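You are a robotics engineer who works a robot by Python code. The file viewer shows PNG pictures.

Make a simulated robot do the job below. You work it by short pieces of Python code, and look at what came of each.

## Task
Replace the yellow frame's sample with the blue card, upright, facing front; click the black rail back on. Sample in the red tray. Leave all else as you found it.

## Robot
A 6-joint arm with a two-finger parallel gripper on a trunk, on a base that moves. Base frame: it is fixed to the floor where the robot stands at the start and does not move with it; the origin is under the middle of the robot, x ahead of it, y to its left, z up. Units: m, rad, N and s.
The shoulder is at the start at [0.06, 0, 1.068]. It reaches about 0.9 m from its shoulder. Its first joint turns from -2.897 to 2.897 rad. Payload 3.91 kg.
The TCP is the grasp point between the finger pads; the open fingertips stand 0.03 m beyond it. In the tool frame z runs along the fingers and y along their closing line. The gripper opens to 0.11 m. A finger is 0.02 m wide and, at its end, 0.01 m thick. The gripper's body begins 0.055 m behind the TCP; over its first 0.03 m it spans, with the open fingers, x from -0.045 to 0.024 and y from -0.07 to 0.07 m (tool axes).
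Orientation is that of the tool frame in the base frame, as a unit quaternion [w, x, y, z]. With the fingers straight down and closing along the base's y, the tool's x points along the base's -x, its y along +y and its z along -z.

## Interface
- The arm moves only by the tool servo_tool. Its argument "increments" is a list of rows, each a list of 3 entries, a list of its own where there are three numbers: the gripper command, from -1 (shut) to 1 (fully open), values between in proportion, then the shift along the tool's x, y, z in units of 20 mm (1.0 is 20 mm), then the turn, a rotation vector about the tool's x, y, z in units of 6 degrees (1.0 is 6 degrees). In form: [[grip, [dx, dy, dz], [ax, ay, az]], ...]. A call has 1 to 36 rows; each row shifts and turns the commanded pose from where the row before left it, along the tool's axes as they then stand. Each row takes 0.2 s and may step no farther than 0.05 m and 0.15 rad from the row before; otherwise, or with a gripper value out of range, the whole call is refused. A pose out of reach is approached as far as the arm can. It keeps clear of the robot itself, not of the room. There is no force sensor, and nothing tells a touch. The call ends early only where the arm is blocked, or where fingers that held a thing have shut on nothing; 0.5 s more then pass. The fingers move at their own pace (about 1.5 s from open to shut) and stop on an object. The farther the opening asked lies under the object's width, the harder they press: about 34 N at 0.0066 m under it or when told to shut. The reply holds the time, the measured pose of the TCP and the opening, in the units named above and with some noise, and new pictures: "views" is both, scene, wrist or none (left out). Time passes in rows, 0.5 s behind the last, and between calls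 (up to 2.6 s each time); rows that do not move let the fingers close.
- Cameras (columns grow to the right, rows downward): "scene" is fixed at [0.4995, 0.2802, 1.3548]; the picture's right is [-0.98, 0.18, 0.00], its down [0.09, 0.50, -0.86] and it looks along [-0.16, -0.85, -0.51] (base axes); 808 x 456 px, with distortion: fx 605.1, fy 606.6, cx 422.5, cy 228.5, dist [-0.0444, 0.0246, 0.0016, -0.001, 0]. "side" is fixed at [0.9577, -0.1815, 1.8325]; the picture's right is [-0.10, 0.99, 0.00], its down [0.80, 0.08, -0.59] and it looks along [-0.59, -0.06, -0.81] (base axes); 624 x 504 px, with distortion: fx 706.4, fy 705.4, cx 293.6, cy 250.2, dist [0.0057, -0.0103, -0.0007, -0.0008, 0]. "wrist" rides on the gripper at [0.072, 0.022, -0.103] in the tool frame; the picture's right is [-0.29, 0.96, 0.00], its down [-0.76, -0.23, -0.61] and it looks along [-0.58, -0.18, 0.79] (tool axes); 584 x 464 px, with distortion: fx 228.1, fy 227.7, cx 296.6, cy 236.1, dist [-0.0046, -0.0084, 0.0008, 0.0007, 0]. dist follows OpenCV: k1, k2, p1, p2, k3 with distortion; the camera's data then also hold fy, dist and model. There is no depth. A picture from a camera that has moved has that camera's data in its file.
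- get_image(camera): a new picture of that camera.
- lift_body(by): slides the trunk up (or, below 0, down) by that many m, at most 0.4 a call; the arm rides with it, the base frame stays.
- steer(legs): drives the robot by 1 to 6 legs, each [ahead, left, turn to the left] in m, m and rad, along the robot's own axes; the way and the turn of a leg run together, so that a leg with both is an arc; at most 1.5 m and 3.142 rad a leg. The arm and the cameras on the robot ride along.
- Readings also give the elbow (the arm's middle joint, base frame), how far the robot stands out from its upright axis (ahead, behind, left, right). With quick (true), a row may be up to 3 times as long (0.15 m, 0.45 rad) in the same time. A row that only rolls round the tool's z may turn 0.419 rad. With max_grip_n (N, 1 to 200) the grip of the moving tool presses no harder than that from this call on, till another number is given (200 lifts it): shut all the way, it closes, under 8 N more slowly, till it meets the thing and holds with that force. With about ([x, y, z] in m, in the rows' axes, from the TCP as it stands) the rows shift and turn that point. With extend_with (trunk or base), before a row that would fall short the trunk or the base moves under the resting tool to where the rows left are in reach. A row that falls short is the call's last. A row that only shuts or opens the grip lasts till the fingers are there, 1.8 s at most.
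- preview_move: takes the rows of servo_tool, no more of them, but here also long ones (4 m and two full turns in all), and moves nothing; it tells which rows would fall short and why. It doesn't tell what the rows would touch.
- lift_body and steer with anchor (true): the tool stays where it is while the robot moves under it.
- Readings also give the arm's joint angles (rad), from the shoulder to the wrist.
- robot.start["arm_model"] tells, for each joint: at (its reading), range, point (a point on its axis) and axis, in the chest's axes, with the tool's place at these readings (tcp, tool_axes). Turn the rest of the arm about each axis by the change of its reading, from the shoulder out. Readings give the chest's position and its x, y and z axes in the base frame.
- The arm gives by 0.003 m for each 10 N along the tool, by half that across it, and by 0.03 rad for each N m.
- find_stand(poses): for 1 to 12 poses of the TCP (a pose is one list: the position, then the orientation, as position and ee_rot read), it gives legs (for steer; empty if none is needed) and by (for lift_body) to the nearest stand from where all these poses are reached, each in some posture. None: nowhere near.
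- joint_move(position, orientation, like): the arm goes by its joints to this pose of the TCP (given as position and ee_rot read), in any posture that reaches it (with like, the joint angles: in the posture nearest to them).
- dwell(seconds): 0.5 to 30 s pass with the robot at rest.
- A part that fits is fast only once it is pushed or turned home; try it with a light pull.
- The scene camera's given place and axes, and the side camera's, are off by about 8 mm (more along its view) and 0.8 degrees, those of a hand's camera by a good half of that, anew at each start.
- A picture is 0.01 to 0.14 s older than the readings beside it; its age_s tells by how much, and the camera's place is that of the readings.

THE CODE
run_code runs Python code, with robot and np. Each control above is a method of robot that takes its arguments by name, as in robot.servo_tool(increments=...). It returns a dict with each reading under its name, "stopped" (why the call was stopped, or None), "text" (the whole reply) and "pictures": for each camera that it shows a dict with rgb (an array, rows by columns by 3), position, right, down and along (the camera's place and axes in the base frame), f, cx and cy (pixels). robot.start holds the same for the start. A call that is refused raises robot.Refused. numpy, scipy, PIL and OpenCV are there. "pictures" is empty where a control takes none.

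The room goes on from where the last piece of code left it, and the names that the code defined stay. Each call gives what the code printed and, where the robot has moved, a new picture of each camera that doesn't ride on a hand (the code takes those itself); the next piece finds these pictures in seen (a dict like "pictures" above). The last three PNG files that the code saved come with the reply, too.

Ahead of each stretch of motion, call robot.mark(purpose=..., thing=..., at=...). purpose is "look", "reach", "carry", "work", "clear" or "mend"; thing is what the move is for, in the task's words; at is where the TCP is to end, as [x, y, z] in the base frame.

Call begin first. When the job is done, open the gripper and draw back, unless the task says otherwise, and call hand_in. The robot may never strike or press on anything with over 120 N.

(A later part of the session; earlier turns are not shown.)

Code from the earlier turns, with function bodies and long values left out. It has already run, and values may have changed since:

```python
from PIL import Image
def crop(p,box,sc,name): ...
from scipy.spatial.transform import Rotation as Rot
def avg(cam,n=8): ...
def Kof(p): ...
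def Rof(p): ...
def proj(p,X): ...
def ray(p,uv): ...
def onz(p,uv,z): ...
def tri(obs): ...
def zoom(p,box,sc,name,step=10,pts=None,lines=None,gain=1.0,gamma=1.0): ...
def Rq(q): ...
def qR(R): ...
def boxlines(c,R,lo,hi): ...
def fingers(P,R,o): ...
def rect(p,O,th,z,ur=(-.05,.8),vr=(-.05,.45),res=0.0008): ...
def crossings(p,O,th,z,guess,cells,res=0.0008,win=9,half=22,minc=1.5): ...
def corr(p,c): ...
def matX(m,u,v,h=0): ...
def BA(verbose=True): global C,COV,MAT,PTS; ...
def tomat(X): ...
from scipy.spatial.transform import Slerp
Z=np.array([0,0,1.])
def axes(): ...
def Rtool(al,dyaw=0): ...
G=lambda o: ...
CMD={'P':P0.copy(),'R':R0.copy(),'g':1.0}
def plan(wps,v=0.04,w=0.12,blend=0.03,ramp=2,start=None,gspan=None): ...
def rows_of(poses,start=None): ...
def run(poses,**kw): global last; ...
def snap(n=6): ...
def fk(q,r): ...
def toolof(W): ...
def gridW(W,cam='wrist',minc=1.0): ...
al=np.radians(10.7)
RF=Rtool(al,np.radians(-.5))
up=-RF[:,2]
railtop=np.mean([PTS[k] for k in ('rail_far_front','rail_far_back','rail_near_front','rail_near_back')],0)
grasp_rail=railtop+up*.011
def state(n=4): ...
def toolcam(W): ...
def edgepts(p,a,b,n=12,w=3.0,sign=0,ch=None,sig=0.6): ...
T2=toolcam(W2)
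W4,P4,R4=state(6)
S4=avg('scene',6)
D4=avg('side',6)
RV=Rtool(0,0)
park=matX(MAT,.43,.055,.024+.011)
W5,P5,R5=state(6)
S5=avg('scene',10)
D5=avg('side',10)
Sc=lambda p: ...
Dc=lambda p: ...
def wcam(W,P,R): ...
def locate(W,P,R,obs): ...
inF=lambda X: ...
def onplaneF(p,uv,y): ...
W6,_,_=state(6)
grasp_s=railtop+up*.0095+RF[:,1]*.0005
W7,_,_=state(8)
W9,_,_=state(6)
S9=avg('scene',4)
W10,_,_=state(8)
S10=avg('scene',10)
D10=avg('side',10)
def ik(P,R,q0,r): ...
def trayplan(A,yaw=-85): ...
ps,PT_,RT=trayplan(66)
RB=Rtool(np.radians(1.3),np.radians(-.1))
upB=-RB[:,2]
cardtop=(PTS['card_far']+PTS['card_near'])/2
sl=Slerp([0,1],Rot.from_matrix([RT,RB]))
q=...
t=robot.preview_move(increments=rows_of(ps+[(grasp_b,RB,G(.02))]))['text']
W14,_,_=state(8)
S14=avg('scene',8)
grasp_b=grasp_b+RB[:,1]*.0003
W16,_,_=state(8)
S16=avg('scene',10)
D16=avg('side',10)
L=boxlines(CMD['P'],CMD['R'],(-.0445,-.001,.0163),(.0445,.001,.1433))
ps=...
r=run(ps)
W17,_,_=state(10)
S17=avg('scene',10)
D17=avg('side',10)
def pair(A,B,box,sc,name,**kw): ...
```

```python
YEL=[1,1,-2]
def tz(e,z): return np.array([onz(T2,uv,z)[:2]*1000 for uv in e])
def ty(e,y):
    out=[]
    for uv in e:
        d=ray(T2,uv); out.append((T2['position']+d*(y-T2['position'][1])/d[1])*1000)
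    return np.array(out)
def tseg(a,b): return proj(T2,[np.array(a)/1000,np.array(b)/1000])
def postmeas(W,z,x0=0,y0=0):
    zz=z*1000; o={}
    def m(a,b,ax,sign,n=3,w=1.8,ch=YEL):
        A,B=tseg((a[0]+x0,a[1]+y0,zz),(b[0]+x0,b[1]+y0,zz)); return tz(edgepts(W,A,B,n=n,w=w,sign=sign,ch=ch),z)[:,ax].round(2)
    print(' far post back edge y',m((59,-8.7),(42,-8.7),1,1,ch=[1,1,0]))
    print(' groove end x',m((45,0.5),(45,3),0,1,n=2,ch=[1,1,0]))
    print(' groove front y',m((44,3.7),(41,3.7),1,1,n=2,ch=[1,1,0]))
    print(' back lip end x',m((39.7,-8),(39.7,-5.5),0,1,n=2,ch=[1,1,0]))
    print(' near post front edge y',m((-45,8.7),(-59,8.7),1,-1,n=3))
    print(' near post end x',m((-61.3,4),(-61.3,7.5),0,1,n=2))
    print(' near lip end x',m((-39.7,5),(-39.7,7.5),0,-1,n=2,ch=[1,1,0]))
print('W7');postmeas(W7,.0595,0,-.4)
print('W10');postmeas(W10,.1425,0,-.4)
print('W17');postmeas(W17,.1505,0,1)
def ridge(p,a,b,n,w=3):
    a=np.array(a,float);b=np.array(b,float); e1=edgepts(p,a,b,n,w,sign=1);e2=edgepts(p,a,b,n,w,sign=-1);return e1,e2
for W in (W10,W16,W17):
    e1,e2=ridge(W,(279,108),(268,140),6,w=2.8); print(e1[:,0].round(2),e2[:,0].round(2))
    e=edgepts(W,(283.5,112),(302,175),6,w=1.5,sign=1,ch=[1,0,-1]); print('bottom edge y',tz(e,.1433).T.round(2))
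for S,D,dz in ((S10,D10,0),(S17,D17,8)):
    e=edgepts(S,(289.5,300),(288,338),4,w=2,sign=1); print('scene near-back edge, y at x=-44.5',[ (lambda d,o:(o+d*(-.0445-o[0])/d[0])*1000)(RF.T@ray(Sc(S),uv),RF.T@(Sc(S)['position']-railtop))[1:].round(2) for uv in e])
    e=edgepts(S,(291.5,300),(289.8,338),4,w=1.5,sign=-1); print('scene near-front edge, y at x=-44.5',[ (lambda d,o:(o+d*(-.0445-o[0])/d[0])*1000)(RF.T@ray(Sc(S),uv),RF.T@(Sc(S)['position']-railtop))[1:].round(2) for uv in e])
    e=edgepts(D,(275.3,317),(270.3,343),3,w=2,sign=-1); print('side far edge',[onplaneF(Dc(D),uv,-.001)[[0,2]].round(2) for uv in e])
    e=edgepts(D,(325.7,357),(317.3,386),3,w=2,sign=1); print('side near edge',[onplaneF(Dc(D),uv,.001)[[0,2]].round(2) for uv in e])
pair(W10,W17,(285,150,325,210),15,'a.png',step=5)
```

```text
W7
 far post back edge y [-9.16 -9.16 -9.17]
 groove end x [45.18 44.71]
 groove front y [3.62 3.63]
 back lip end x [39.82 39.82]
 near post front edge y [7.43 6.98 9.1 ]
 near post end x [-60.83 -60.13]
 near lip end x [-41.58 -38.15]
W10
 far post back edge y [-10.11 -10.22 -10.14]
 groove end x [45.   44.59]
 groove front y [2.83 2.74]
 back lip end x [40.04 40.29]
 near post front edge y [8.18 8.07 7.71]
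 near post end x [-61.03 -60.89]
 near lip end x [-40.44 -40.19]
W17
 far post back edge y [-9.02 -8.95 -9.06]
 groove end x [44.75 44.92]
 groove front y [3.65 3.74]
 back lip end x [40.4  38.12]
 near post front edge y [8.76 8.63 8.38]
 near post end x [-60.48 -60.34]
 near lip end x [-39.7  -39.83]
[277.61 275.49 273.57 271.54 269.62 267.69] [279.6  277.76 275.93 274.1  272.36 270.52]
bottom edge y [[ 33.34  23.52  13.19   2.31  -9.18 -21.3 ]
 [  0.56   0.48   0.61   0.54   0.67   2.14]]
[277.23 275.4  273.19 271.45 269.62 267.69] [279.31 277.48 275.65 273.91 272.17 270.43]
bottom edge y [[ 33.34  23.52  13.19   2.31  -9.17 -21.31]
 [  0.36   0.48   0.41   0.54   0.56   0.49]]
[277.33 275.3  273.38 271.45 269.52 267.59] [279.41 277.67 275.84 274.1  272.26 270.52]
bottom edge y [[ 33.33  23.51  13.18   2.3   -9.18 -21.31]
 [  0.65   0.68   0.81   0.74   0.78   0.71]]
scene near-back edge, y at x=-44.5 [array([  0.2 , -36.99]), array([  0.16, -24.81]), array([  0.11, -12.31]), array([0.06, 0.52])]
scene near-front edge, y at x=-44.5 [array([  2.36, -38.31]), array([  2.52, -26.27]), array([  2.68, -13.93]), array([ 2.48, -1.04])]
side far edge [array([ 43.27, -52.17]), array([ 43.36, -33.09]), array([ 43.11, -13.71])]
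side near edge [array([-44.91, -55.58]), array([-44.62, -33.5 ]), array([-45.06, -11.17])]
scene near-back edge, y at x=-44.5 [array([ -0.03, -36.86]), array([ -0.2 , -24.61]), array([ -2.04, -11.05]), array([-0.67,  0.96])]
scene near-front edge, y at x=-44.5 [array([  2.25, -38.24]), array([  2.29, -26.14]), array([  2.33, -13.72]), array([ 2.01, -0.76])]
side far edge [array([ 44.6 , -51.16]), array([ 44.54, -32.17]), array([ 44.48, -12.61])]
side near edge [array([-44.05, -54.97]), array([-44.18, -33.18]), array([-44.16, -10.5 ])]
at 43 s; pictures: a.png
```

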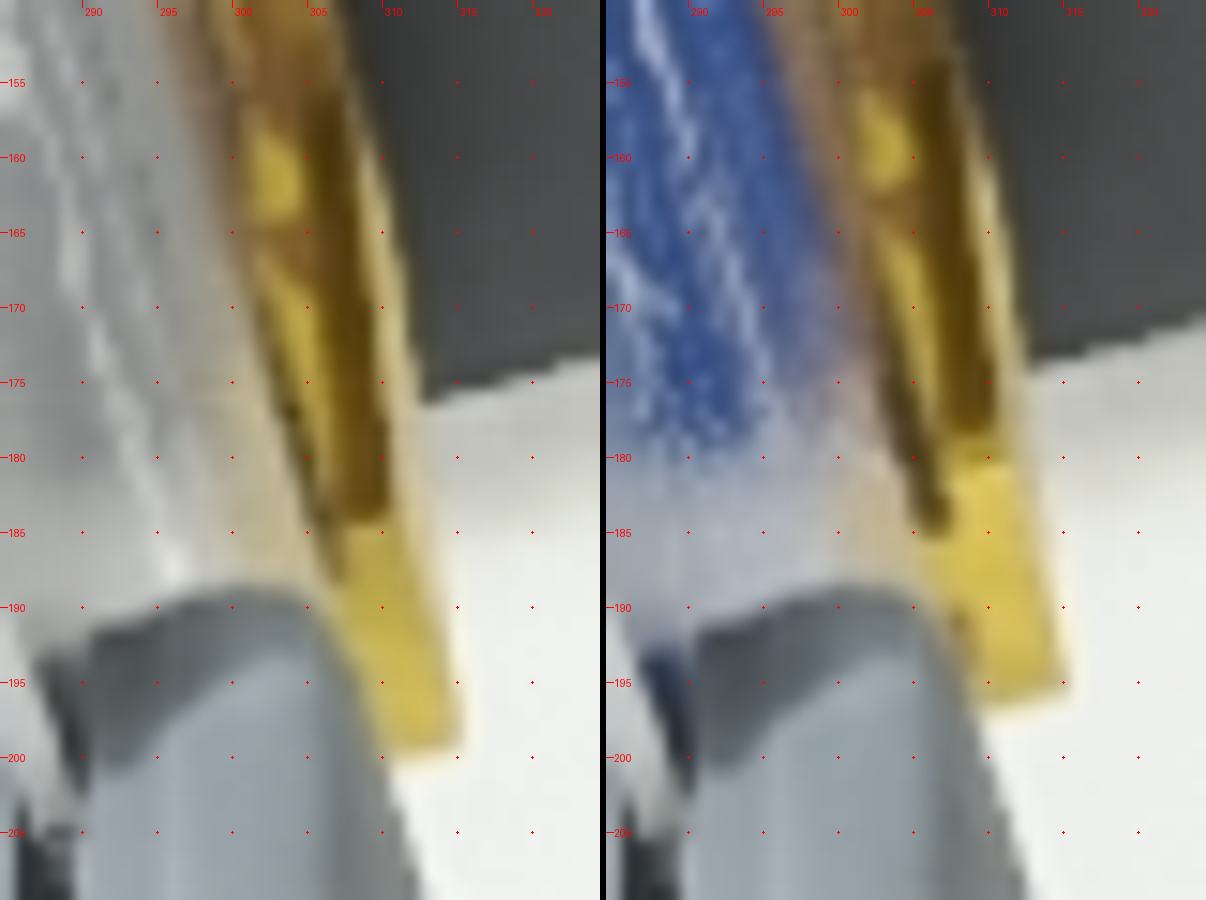

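```python
off=RF@np.array([-.00015,.00035,0])
r=run(plan([(grasp_s+off+up*.112,RF,-1,.004),(grasp_s+off+up*.104,RF,-1,.003)],ramp=1))
W18,_,_=state(10); S18=avg('scene',10);D18=avg('side',10); C18=dict(CMD)
postmeas(W18,.1375,0,-.4)
for W in (W17,W18):
    e1,e2=ridge(W,(278,111),(268,140),6,w=2.8); print(e1[:,0].round(2),e2[:,0].round(2))
pair(W17,W18,(255,72,302,152),12,'a.png',step=5)
pair(S10,S18,(262,280,362,375),7,'b.png')
pair(D10,D18,(250,335,335,415),8,'c.png')
```

```text
rows 5 t 44.1 stopped None pos [ 0.5082 -0.2087  1.0818] err(tool,mm) [-1.4 -0.3 -1.6] roterr deg [-0.13 -0.1  -0.04] open 0.0006 q [0.417, 0.48, 0.0, 1.367, -0.054, 1.115, -1.279]
cam-derived [ 0.5075 -0.2091  1.081 ] err mm [-0.59  0.17 -0.93] deg [ 0.   -0.07  0.01]
 far post back edge y [-9.46 -9.47 -9.47]
 groove end x [44.43 44.43]
 groove front y [3.3  3.39]
 back lip end x [39.95 40.2 ]
 near post front edge y [8.53 8.19 7.95]
 near post end x [-60.9  -61.03]
 near lip end x [-40.19 -40.07]
[276.32 274.46 272.79 270.94 269.27 267.6 ] [278.49 276.92 275.25 273.68 272.01 270.35]
[276.22 274.46 272.7  270.94 269.27 267.6 ] [278.4  276.82 275.25 273.68 272.01 270.44]
at 44 s; pictures: scene, side, a.png, b.png, c.png
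```

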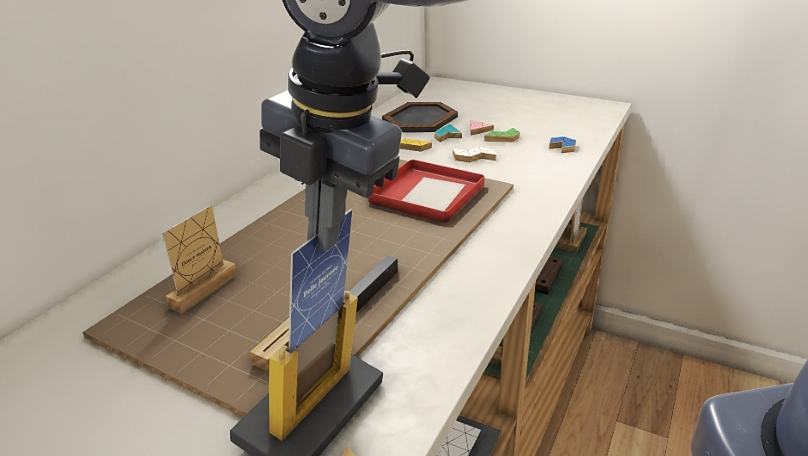

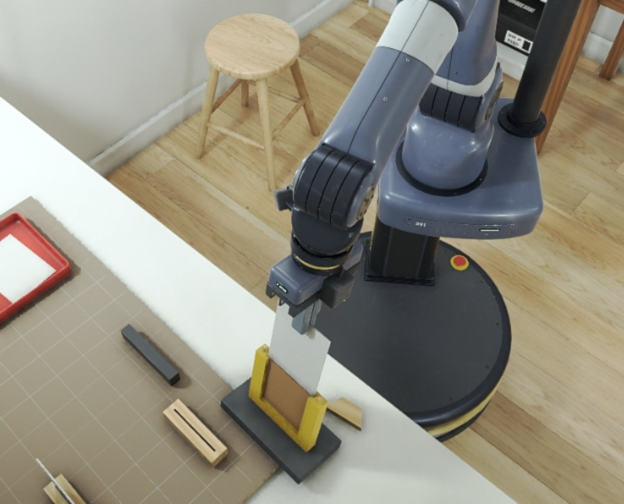

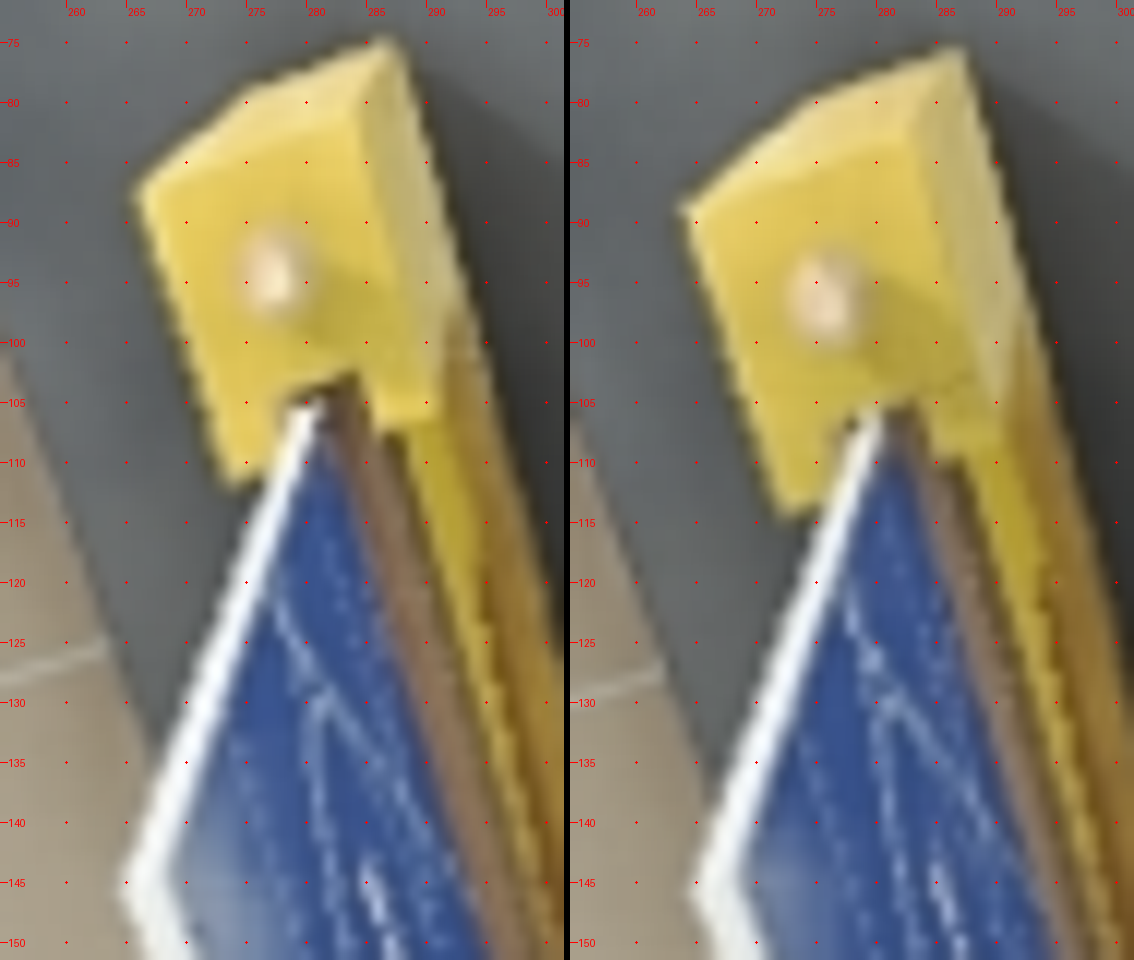

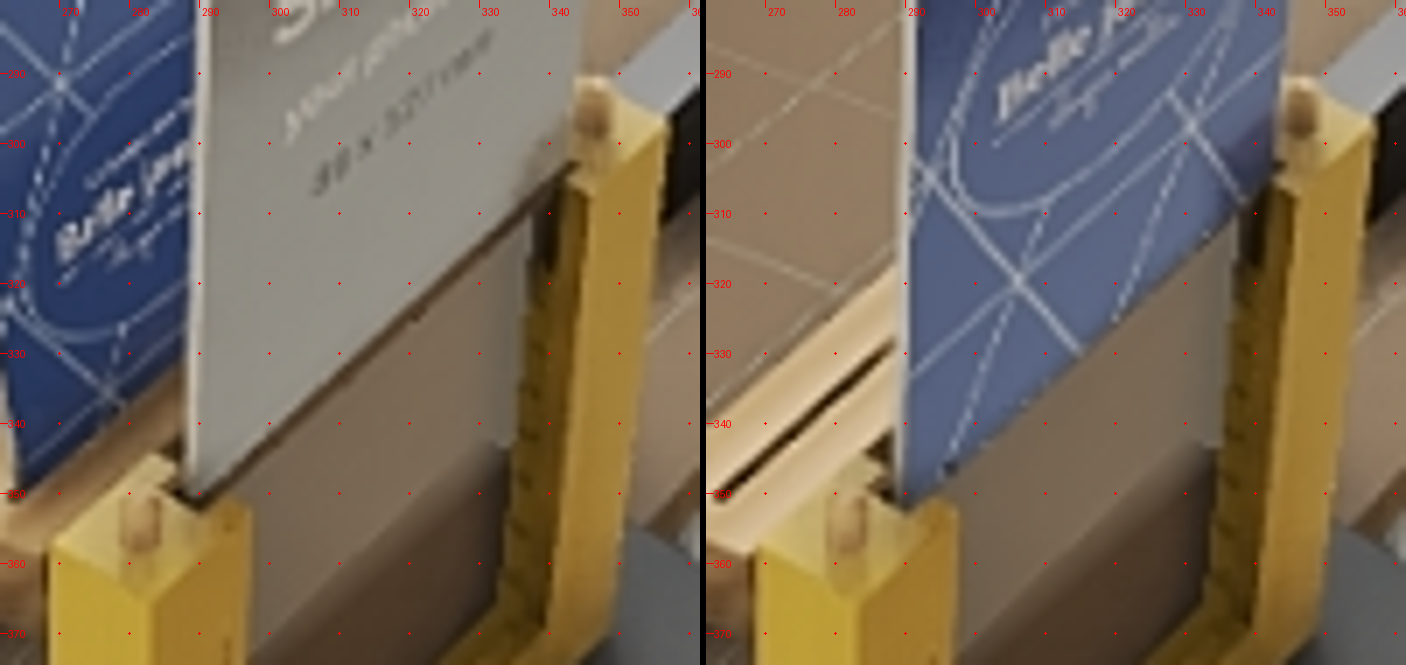

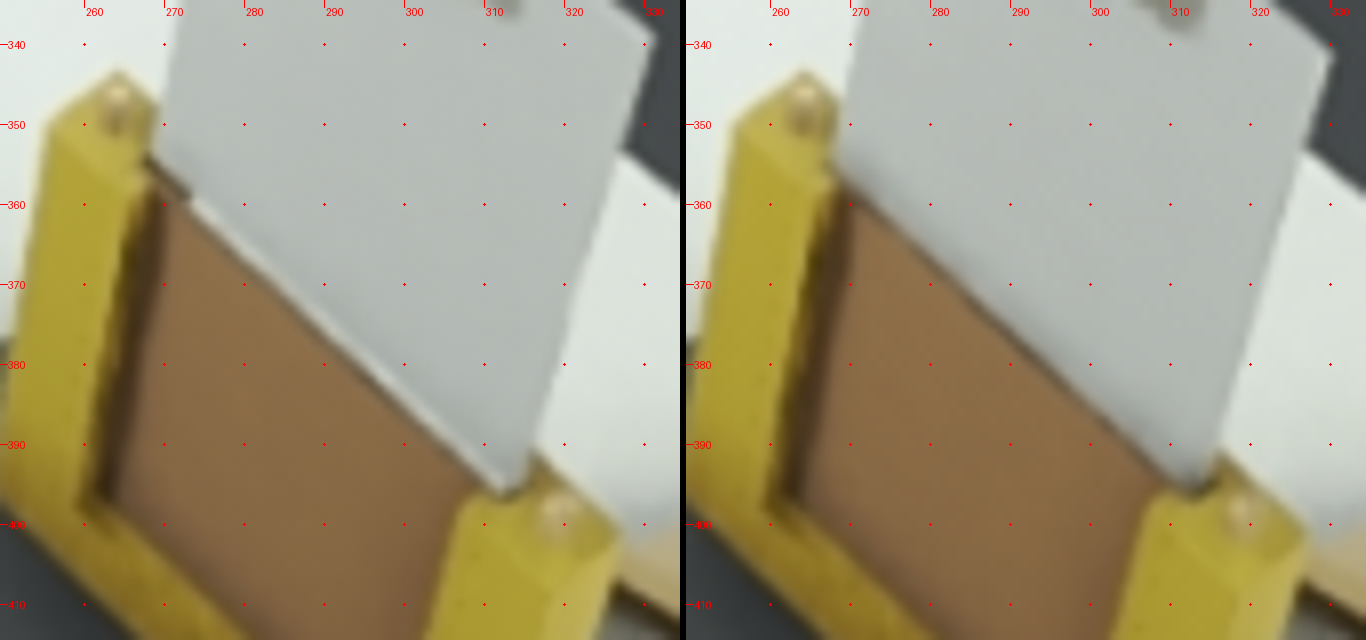

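```python
off=RF@np.array([-.0002,.0002,0])
r=run(plan([(grasp_s+off+up*.092,RF,-1,.004)],ramp=1))
W19,P19,_=state(6); S19=avg('scene',6)
def cardsig(W):
    e1,e2=ridge(W,(274,122),(268,140),4,w=2.8); e3=edgepts(W,(265,149),(276,178),3,w=3,sign=1); return np.concatenate([e1[:,0],e2[:,0],e3[:1,0]])
d=cardsig(W19)-cardsig(W18); print(d.round(2)); ez=(RF.T@(P19-CMD['P']))[2]
if np.abs(d).max()<.45 and ez>-.003:
    r=run(plan([(grasp_s+off*.5+up*.012,RF,-1,.012),(grasp_s+up*.0003,RF,-1,.005)],ramp=1))
W20,_,_=state(8); S20=avg('scene',10);D20=avg('side',10)
pair(W9,W20,(230,72,320,202),7,'a.png',step=10)
pair(S19,S20,(255,270,365,445),6,'b.png')
pair(S9,S20,(262,280,362,375),7,'c.png')
```

```text
rows 5 t 45.4 stopped None pos [ 0.5093 -0.2099  1.0707] err(tool,mm) [-1.1  0.4 -2.4] roterr deg [-0.18 -0.01 -0.2 ] open 0.0006 q [0.419, 0.499, 0.0, 1.377, -0.054, 1.086, -1.279]
cam-derived [ 0.5087 -0.2102  1.0689] err mm [-0.48  0.97 -0.71] deg [-0.03 -0.08 -0.07]
[ 0.09  0.    0.   -0.09  0.    0.    0.    0.    0.  ]
rows 11 t 47.9 stopped None pos [ 0.5241 -0.2209  0.9807] err(tool,mm) [-2.3 -0.8 -2.3] roterr deg [-0.18 -0.01 -0.2 ] open 0.0006 q [0.426, 0.656, 0.0, 1.433, -0.061, 0.874, -1.274]
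cam-derived [ 0.5224 -0.2225  0.9805] err mm [ 0.06 -0.54 -2.08] deg [ 0.   -0.04 -0.13]
at 48 s; pictures: scene, side, a.png, b.png, c.png
```

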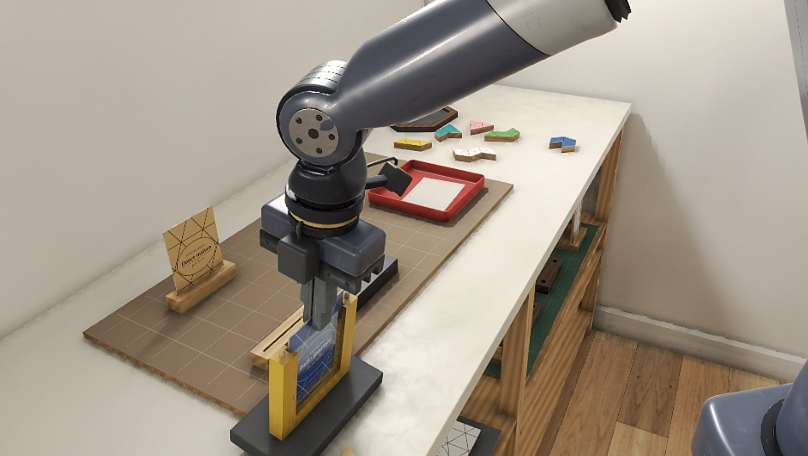

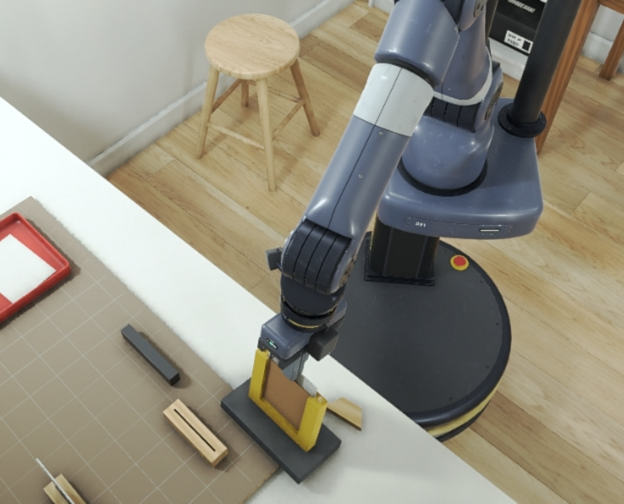

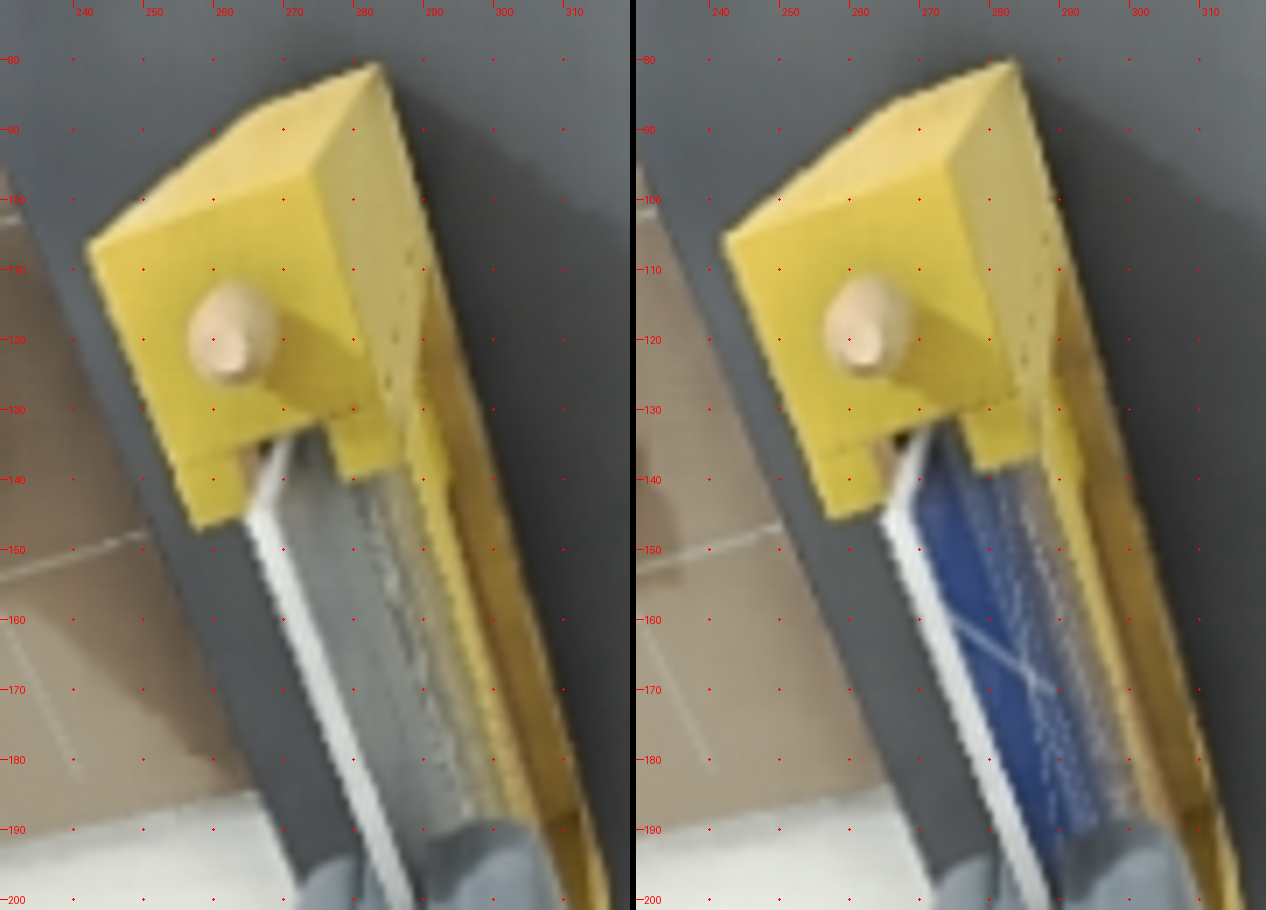

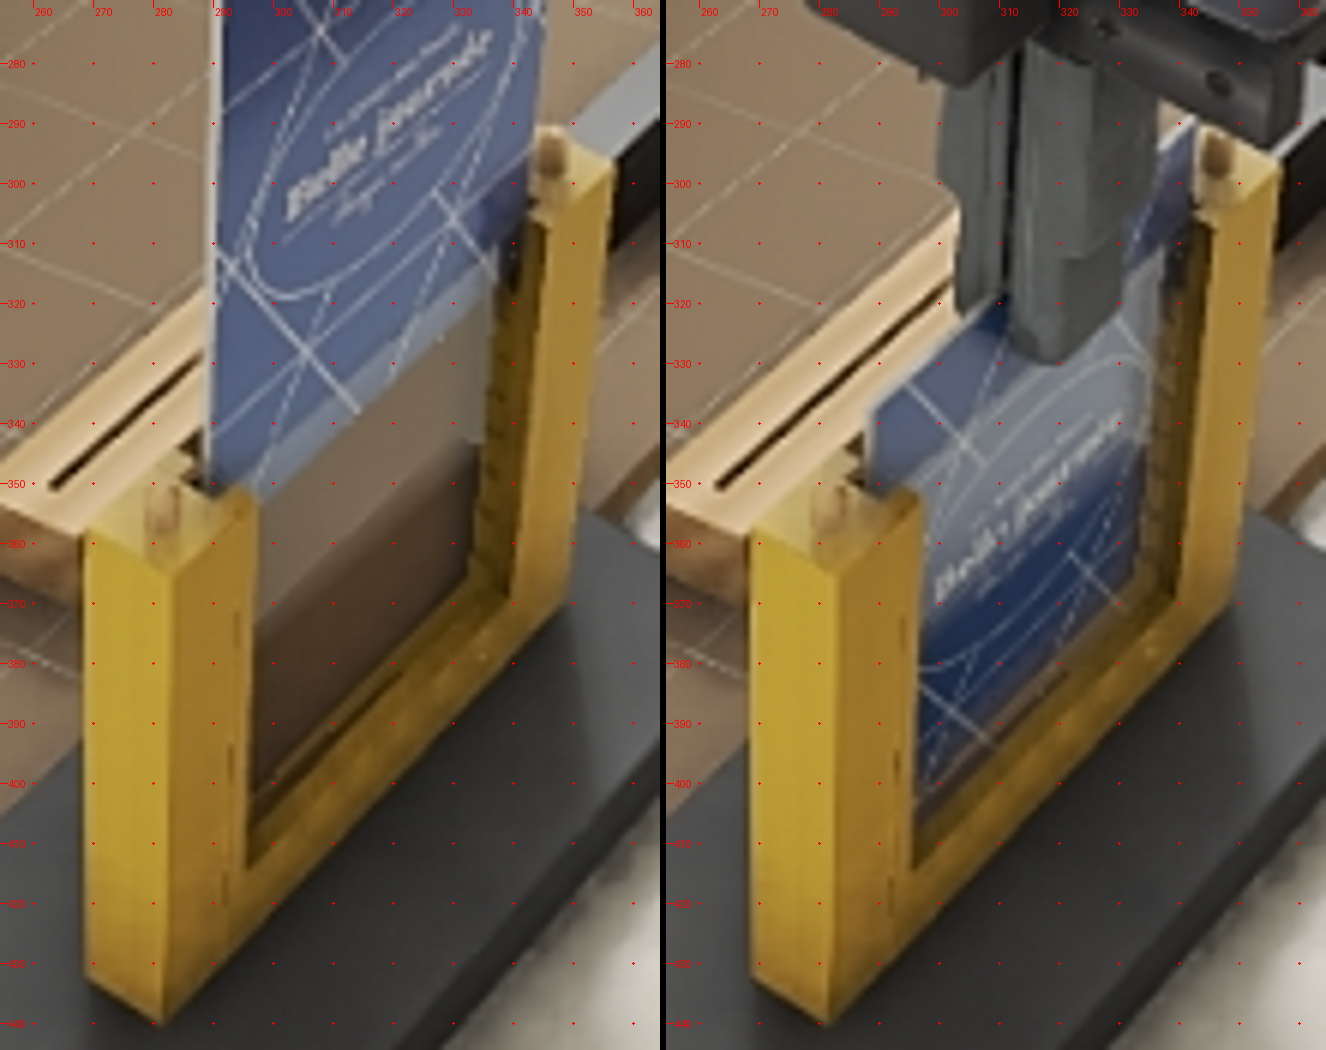

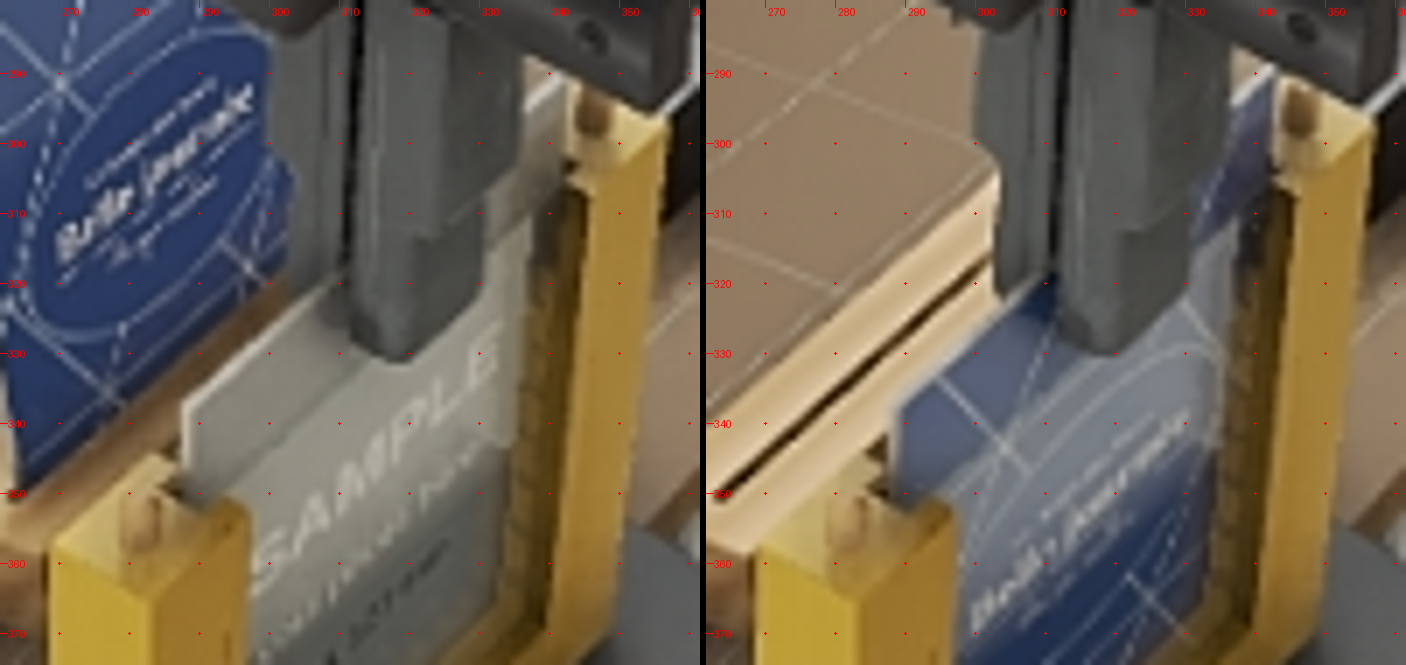

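```python
L=boxlines(park,RV,(-.0617,-.009,.011),(.0612,.009,.035))
a,b=proj(Dc(D20),[park+RV@[.05,.009,.011],park+RV@[-.05,.009,.011]]); e=edgepts(D20,a,b,4,w=4)
yy=np.array([(RV.T@(onz(Dc(D20),uv,park[2]-.011)-park))[1] for uv in e]); print(yy*1000); assert np.abs(yy-.009).max()<.002
robot.mark(purpose='clear',thing='blue card',at=[float(a) for a in grasp_s+up*.05])
r=run([(CMD['P'],RF,G(.022))],max_grip_n=200)
W21,_,_=state(6); S21=avg('scene',6)
robot.mark(purpose='reach',thing='black rail',at=[float(a) for a in park])
ps=plan([(grasp_s+up*.052,RF,G(.024),.022),(matX(MAT,.50,.01,.2),Rtool(al/2),G(.032),.044),(park+Z*.07,RV,G(.038),.044),(park+Z*.025,RV,G(.038),.025),(park,RV,G(.038),.012)],ramp=2)
for p in ps: print(tomat(p[0]+p[1][:,2]*.03).round(3))
r=run(ps)
W22,_,_=state(8); S22=avg('scene',10);D22=avg('side',10)
pair(W6,W22,(220,80,340,290),5,'a.png',step=20)
pair(S5,S22,(262,280,362,375),7,'b.png')
pair(D5,D22,(245,335,335,415),7,'c.png')
```

```text
[13.8069 14.5574 14.5067 14.7706]
Traceback (most recent call last):
  File "code33", line 4, in <module>
    yy=np.array([(RV.T@(onz(Dc(D20),uv,park[2]-.011)-park))[1] for uv in e]); print(yy*1000); assert np.abs(yy-.009).max()<.002
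                                                                                                     ^^^^^^^^^^^^^^^^^^^^^^^^^^
AssertionError
at 48 s; pictures: none, as the robot has not moved
```

```python
zoom(Dc(D20),(110,310,200,400),9,'a.png',gamma=0.7,lines=L)
zoom(Sc(S17),(330,240,420,320),10,'b.png',gamma=0.7,lines=L)
pair(W5,W6,(220,80,340,290),5,'c.png',step=20)
```

```text
at 48 s; pictures: a.png, b.png, c.png
```

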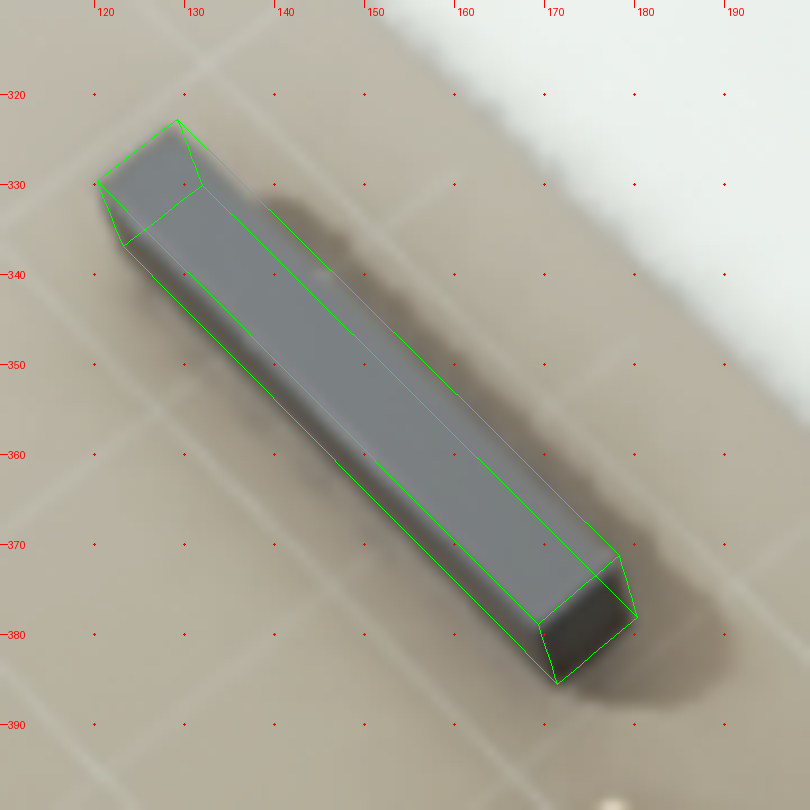

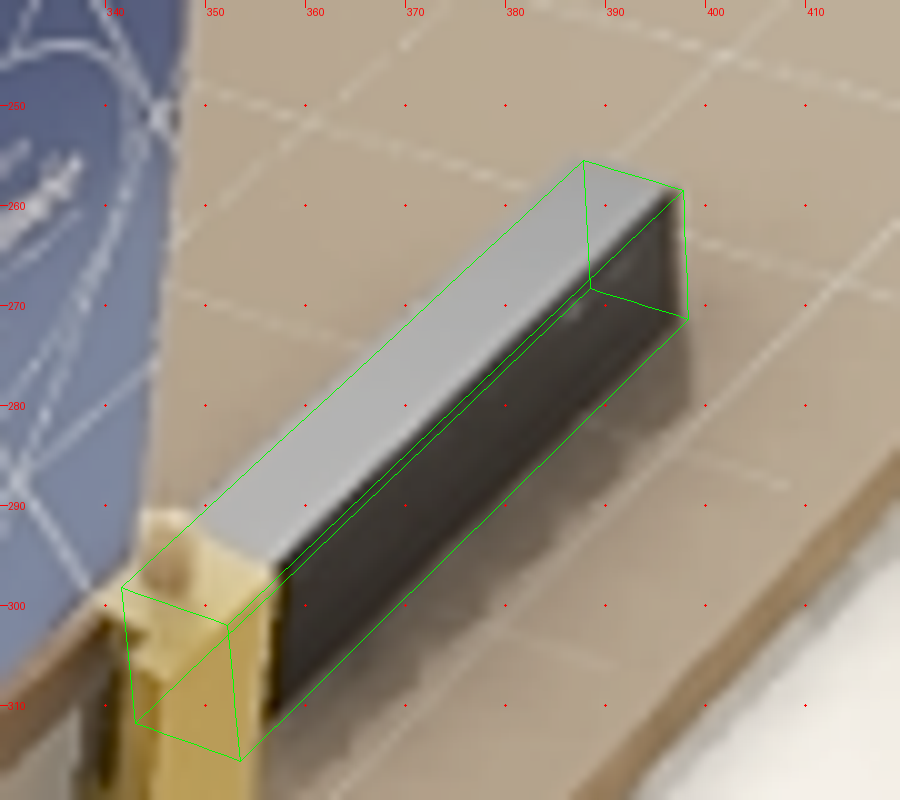

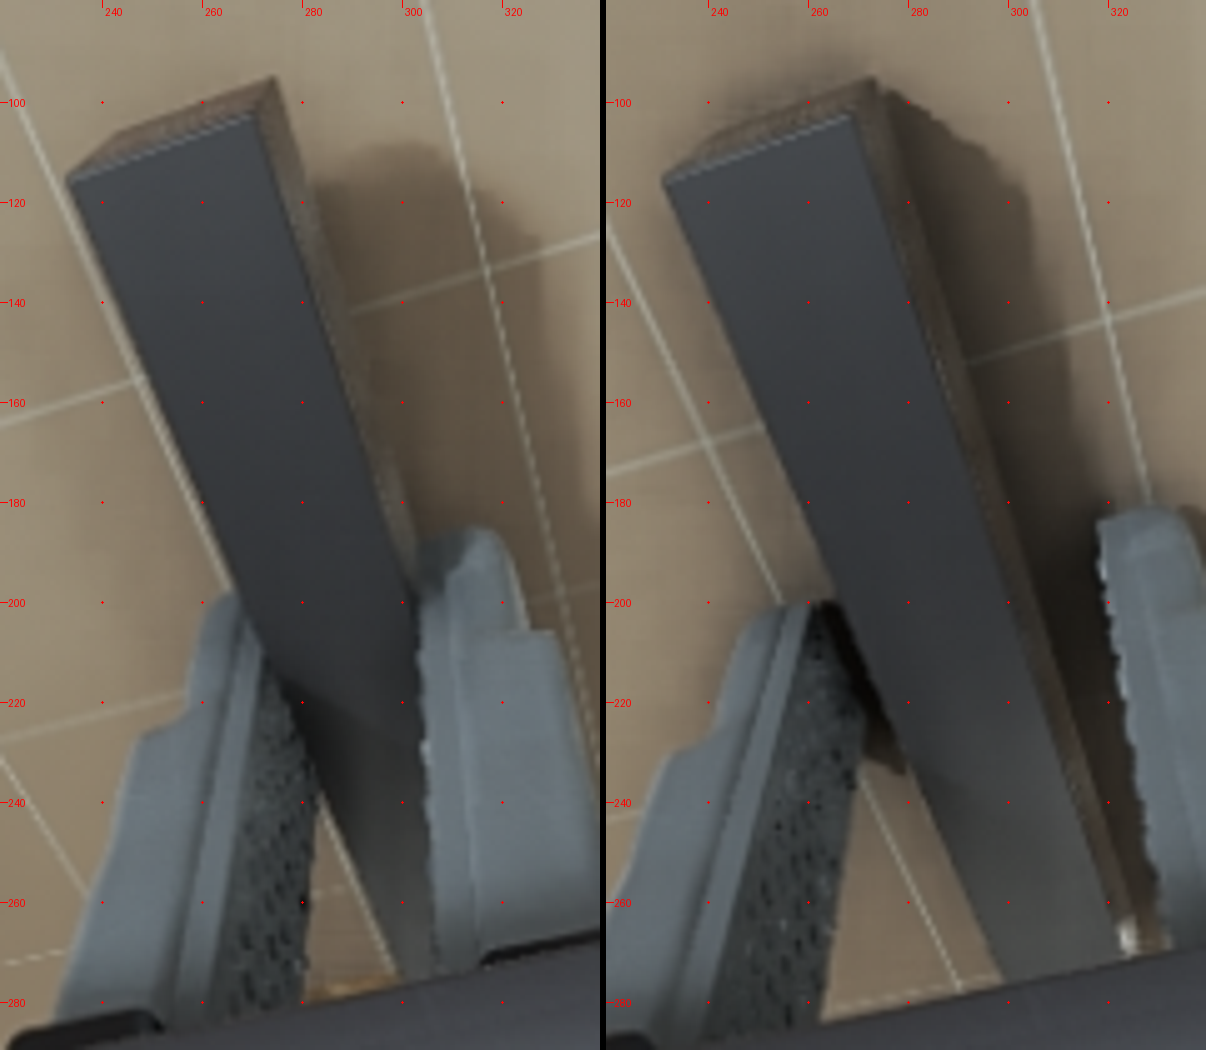

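```python
robot.mark(purpose='clear',thing='blue card',at=[float(a) for a in grasp_s+up*.05])
r=run([(CMD['P'],RF,G(.022))])
W21,_,_=state(6); S21=avg('scene',6)
park2=park-RV[:,1]*.0005
robot.mark(purpose='reach',thing='black rail',at=[float(a) for a in park2])
ps=plan([(grasp_s+up*.052,RF,G(.024),.022),(matX(MAT,.50,.01,.2),Rtool(al/2),G(.032),.044),(park2+Z*.07,RV,G(.038),.044),(park2+Z*.025,RV,G(.038),.025),(park2,RV,G(.038),.012)],ramp=2)
for p in ps: print(tomat(p[0]+p[1][:,2]*.03).round(3))
r=run(ps,max_grip_n=200)
W22,_,_=state(8); S22=avg('scene',10);D22=avg('side',10)
pair(W5,W22,(220,80,340,290),5,'a.png',step=20)
pair(S5,S22,(262,280,362,375),7,'b.png')
pair(D5,D22,(245,335,335,415),7,'c.png')
```

```text
rows 1 t 48.7 stopped None pos [ 0.5238 -0.2208  0.9812] err(tool,mm) [-2.2 -0.6 -2.8] roterr deg [-0.07  0.04 -0.2 ] open 0.0223 q [0.426, 0.656, 0.0, 1.433, -0.061, 0.876, -1.274]
cam-derived [ 0.5224 -0.2213  0.9802] err mm [-0.9   0.33 -1.96] deg [-0.05 -0.09 -0.15]
[ 0.658 -0.036  0.146]
[ 0.658 -0.039  0.162]
[ 0.653 -0.041  0.181]
[ 0.63  -0.034  0.187]
[ 0.591 -0.02   0.182]
[ 0.55  -0.005  0.177]
[0.512 0.009 0.167]
[0.482 0.024 0.144]
[0.457 0.039 0.112]
[0.438 0.051 0.08 ]
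[0.43  0.055 0.053]
[0.43  0.056 0.032]
[0.43  0.056 0.017]
[0.43  0.056 0.008]
[0.43  0.056 0.005]
rows 15 t 52.2 stopped None pos [ 0.4536 -0.4587  0.8442] err(tool,mm) [-1.1  0.2 -1.1] roterr deg [ 0.2  -0.16 -0.38] open 0.0369 q [0.862, 1.168, 0.0, 0.908, 0.003, 1.061, -1.758]
cam-derived [ 0.4537 -0.4599  0.8428] err mm [-0.2  -0.62  0.3 ] deg [ 0.27 -0.18 -0.18]
at 52 s; pictures: scene, side, a.png, b.png, c.png
```

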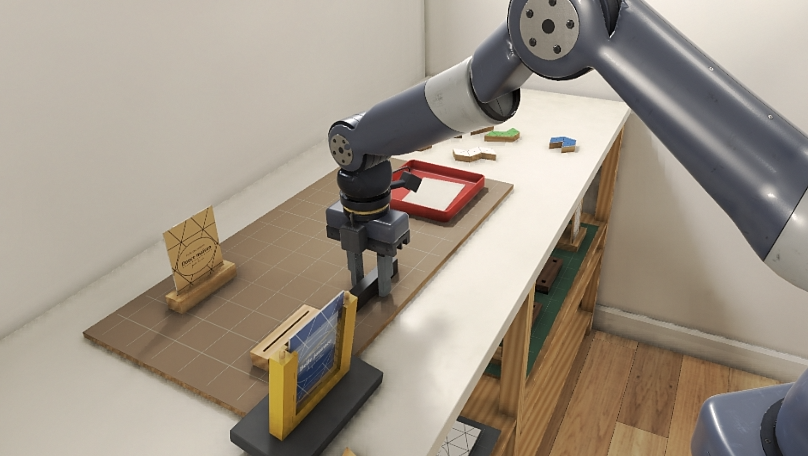

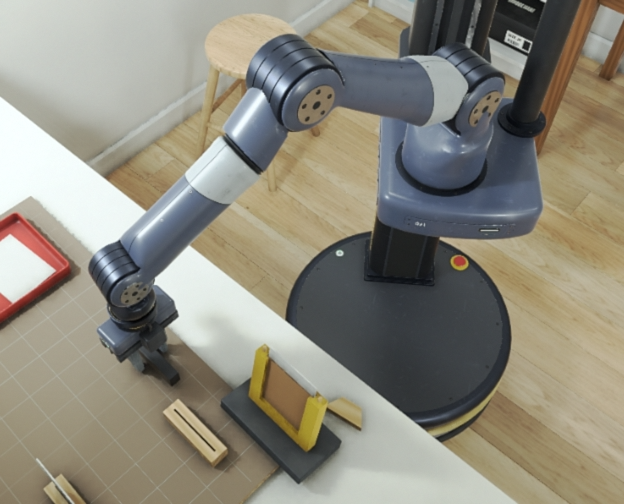

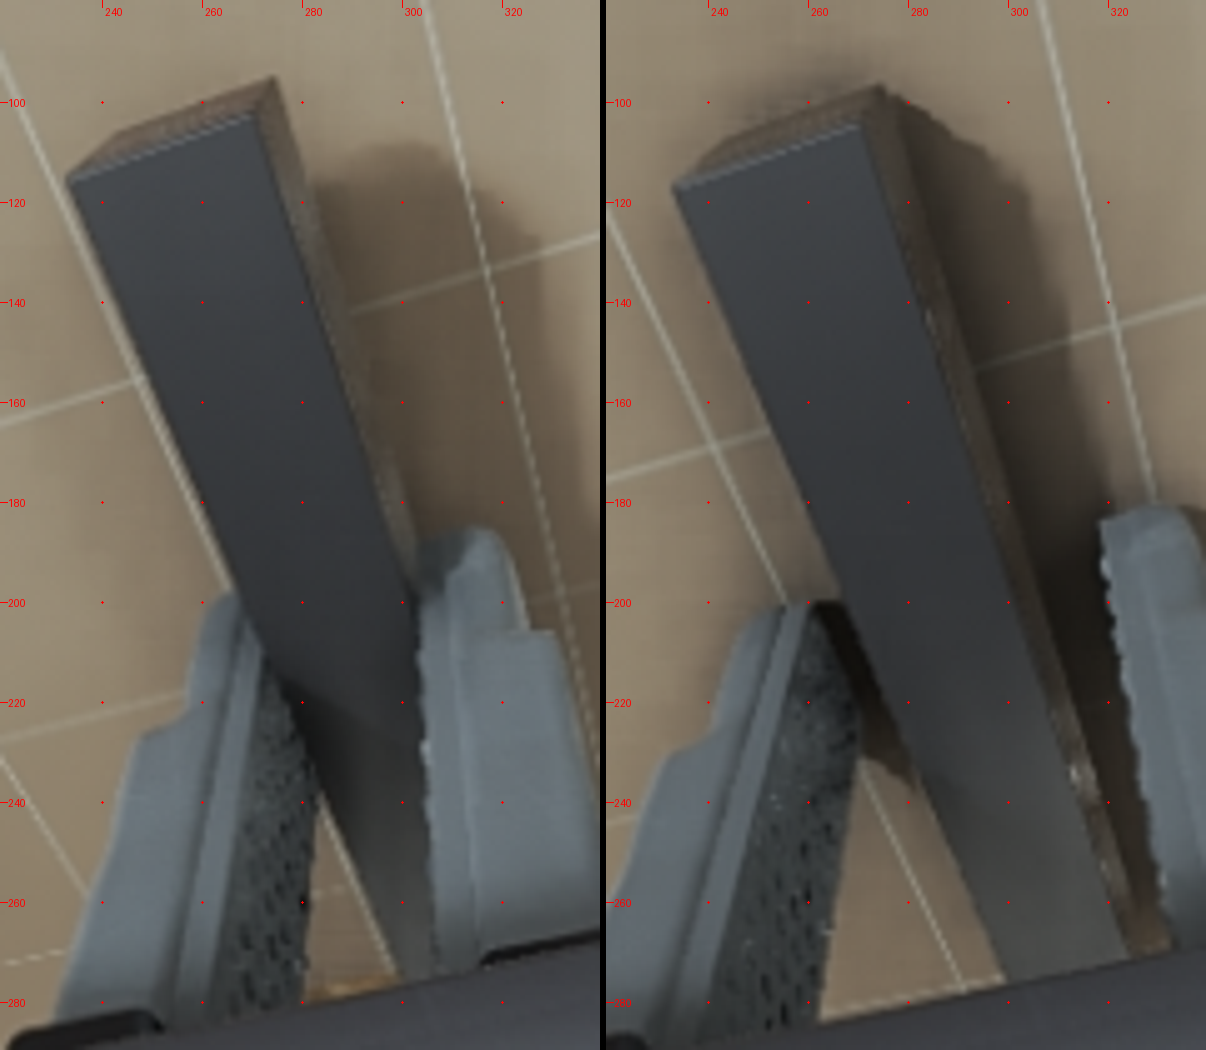

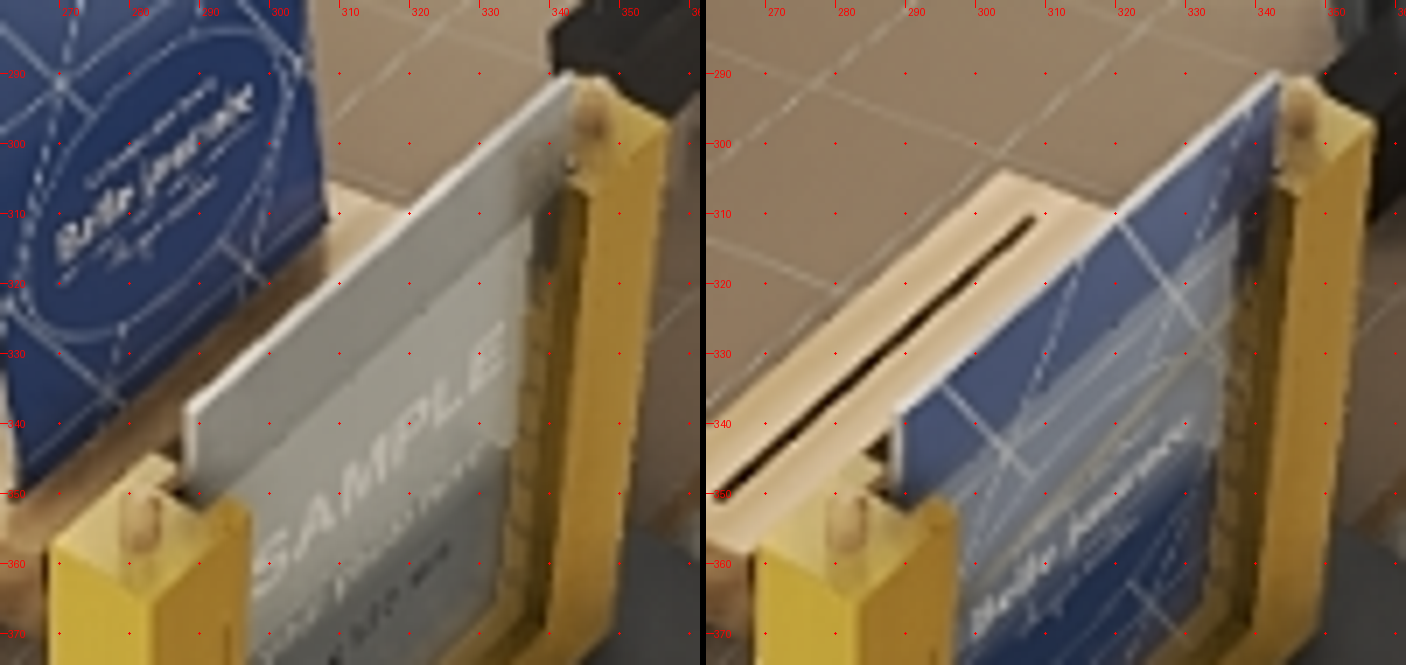

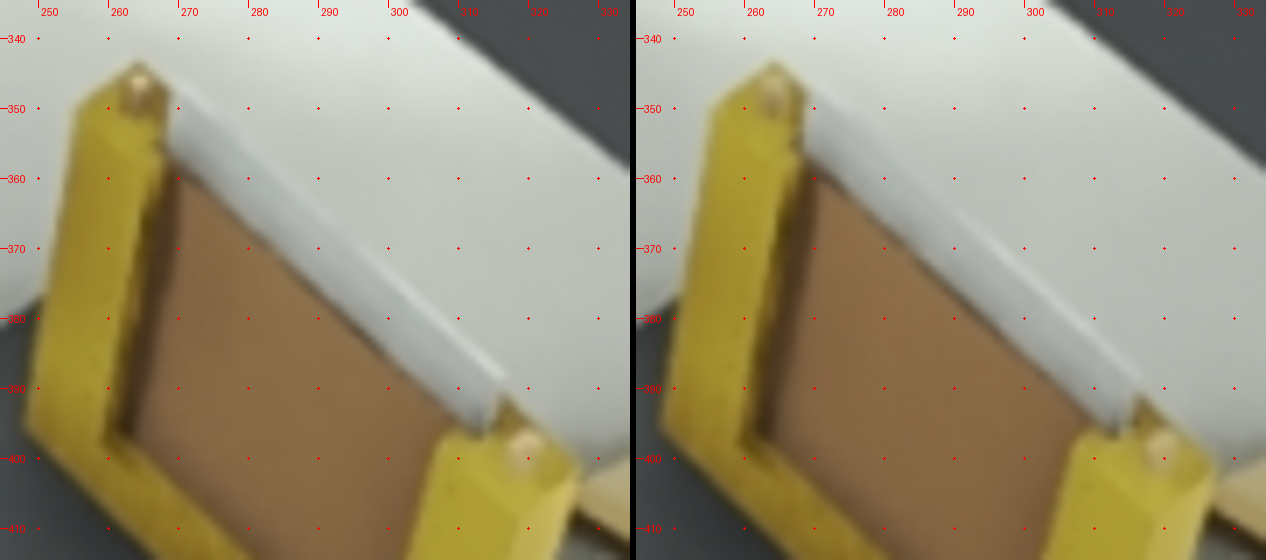

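```python
r=run([(park2,RV,-1)]); assert .014<r['opening']<.019
W23,_,_=state(8)
robot.mark(purpose='carry',thing='black rail',at=[float(a) for a in grasp_rail])
seat=grasp_rail+RF[:,0]*.0005
ps=plan([(park2+Z*.06,RV,-1,.028),(matX(MAT,.47,.02,.212),Rtool(al/2),-1,.043),(seat+up*.058,RF,-1,.04),(seat+up*.023,RF,-1,.014)],ramp=2)
for p in ps: print(inF(p[0]+p[1]@[-.062,0,.035]).round(1))
r=run(ps)
W24,_,_=state(10); S24=avg('scene',12);D24=avg('side',12); C24=dict(CMD)
pair(W4,W24,(222,65,312,165),7,'a.png',step=10)
pair(S4,S24,(262,270,362,375),7,'b.png')
pair(D4,D24,(245,335,340,415),7,'c.png')
```

```text
rows 1 t 52.9 stopped None pos [ 0.4539 -0.4586  0.8446] err(tool,mm) [-1.3  0.1 -1.5] roterr deg [ 0.2  -0.16 -0.38] open 0.017 q [0.862, 1.168, 0.0, 0.906, 0.003, 1.063, -1.756]
cam-derived [ 0.454  -0.4597  0.8432] err mm [-0.6  -0.72 -0.08] deg [ 0.22 -0.18 -0.18]
[165.1 -64.6 168.4]
[165.1 -68.4 148.7]
[162.9 -72.  119.7]
[154.5 -71.7  84.8]
[141.8 -68.4  45.5]
[125.5 -63.8  10.9]
[ 98.4 -54.9  -8. ]
[ 62.8 -42.7 -14.4]
[ 26.6 -30.3 -20.1]
[ -9.6 -17.8 -25.8]
[-42.5  -6.5 -29.8]
[-59.5  -0.7 -25.2]
[-61.5  -0.  -12.6]
[-61.5  -0.   -2.6]
[-61.5   0.    1. ]
rows 15 t 56.5 stopped None pos [ 0.5213 -0.2181  1.0043] err(tool,mm) [-3.2 -0.8 -2. ] roterr deg [ 0.07 -0.51 -0.05] open 0.017 q [0.428, 0.613, 0.0, 1.422, -0.052, 0.923, -1.279]
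cam-derived [ 0.5202 -0.2193  1.0036] err mm [-1.51 -0.67 -1.31] deg [ 0.11 -0.38  0.06]
at 57 s; pictures: scene, side, a.png, b.png, c.png
```

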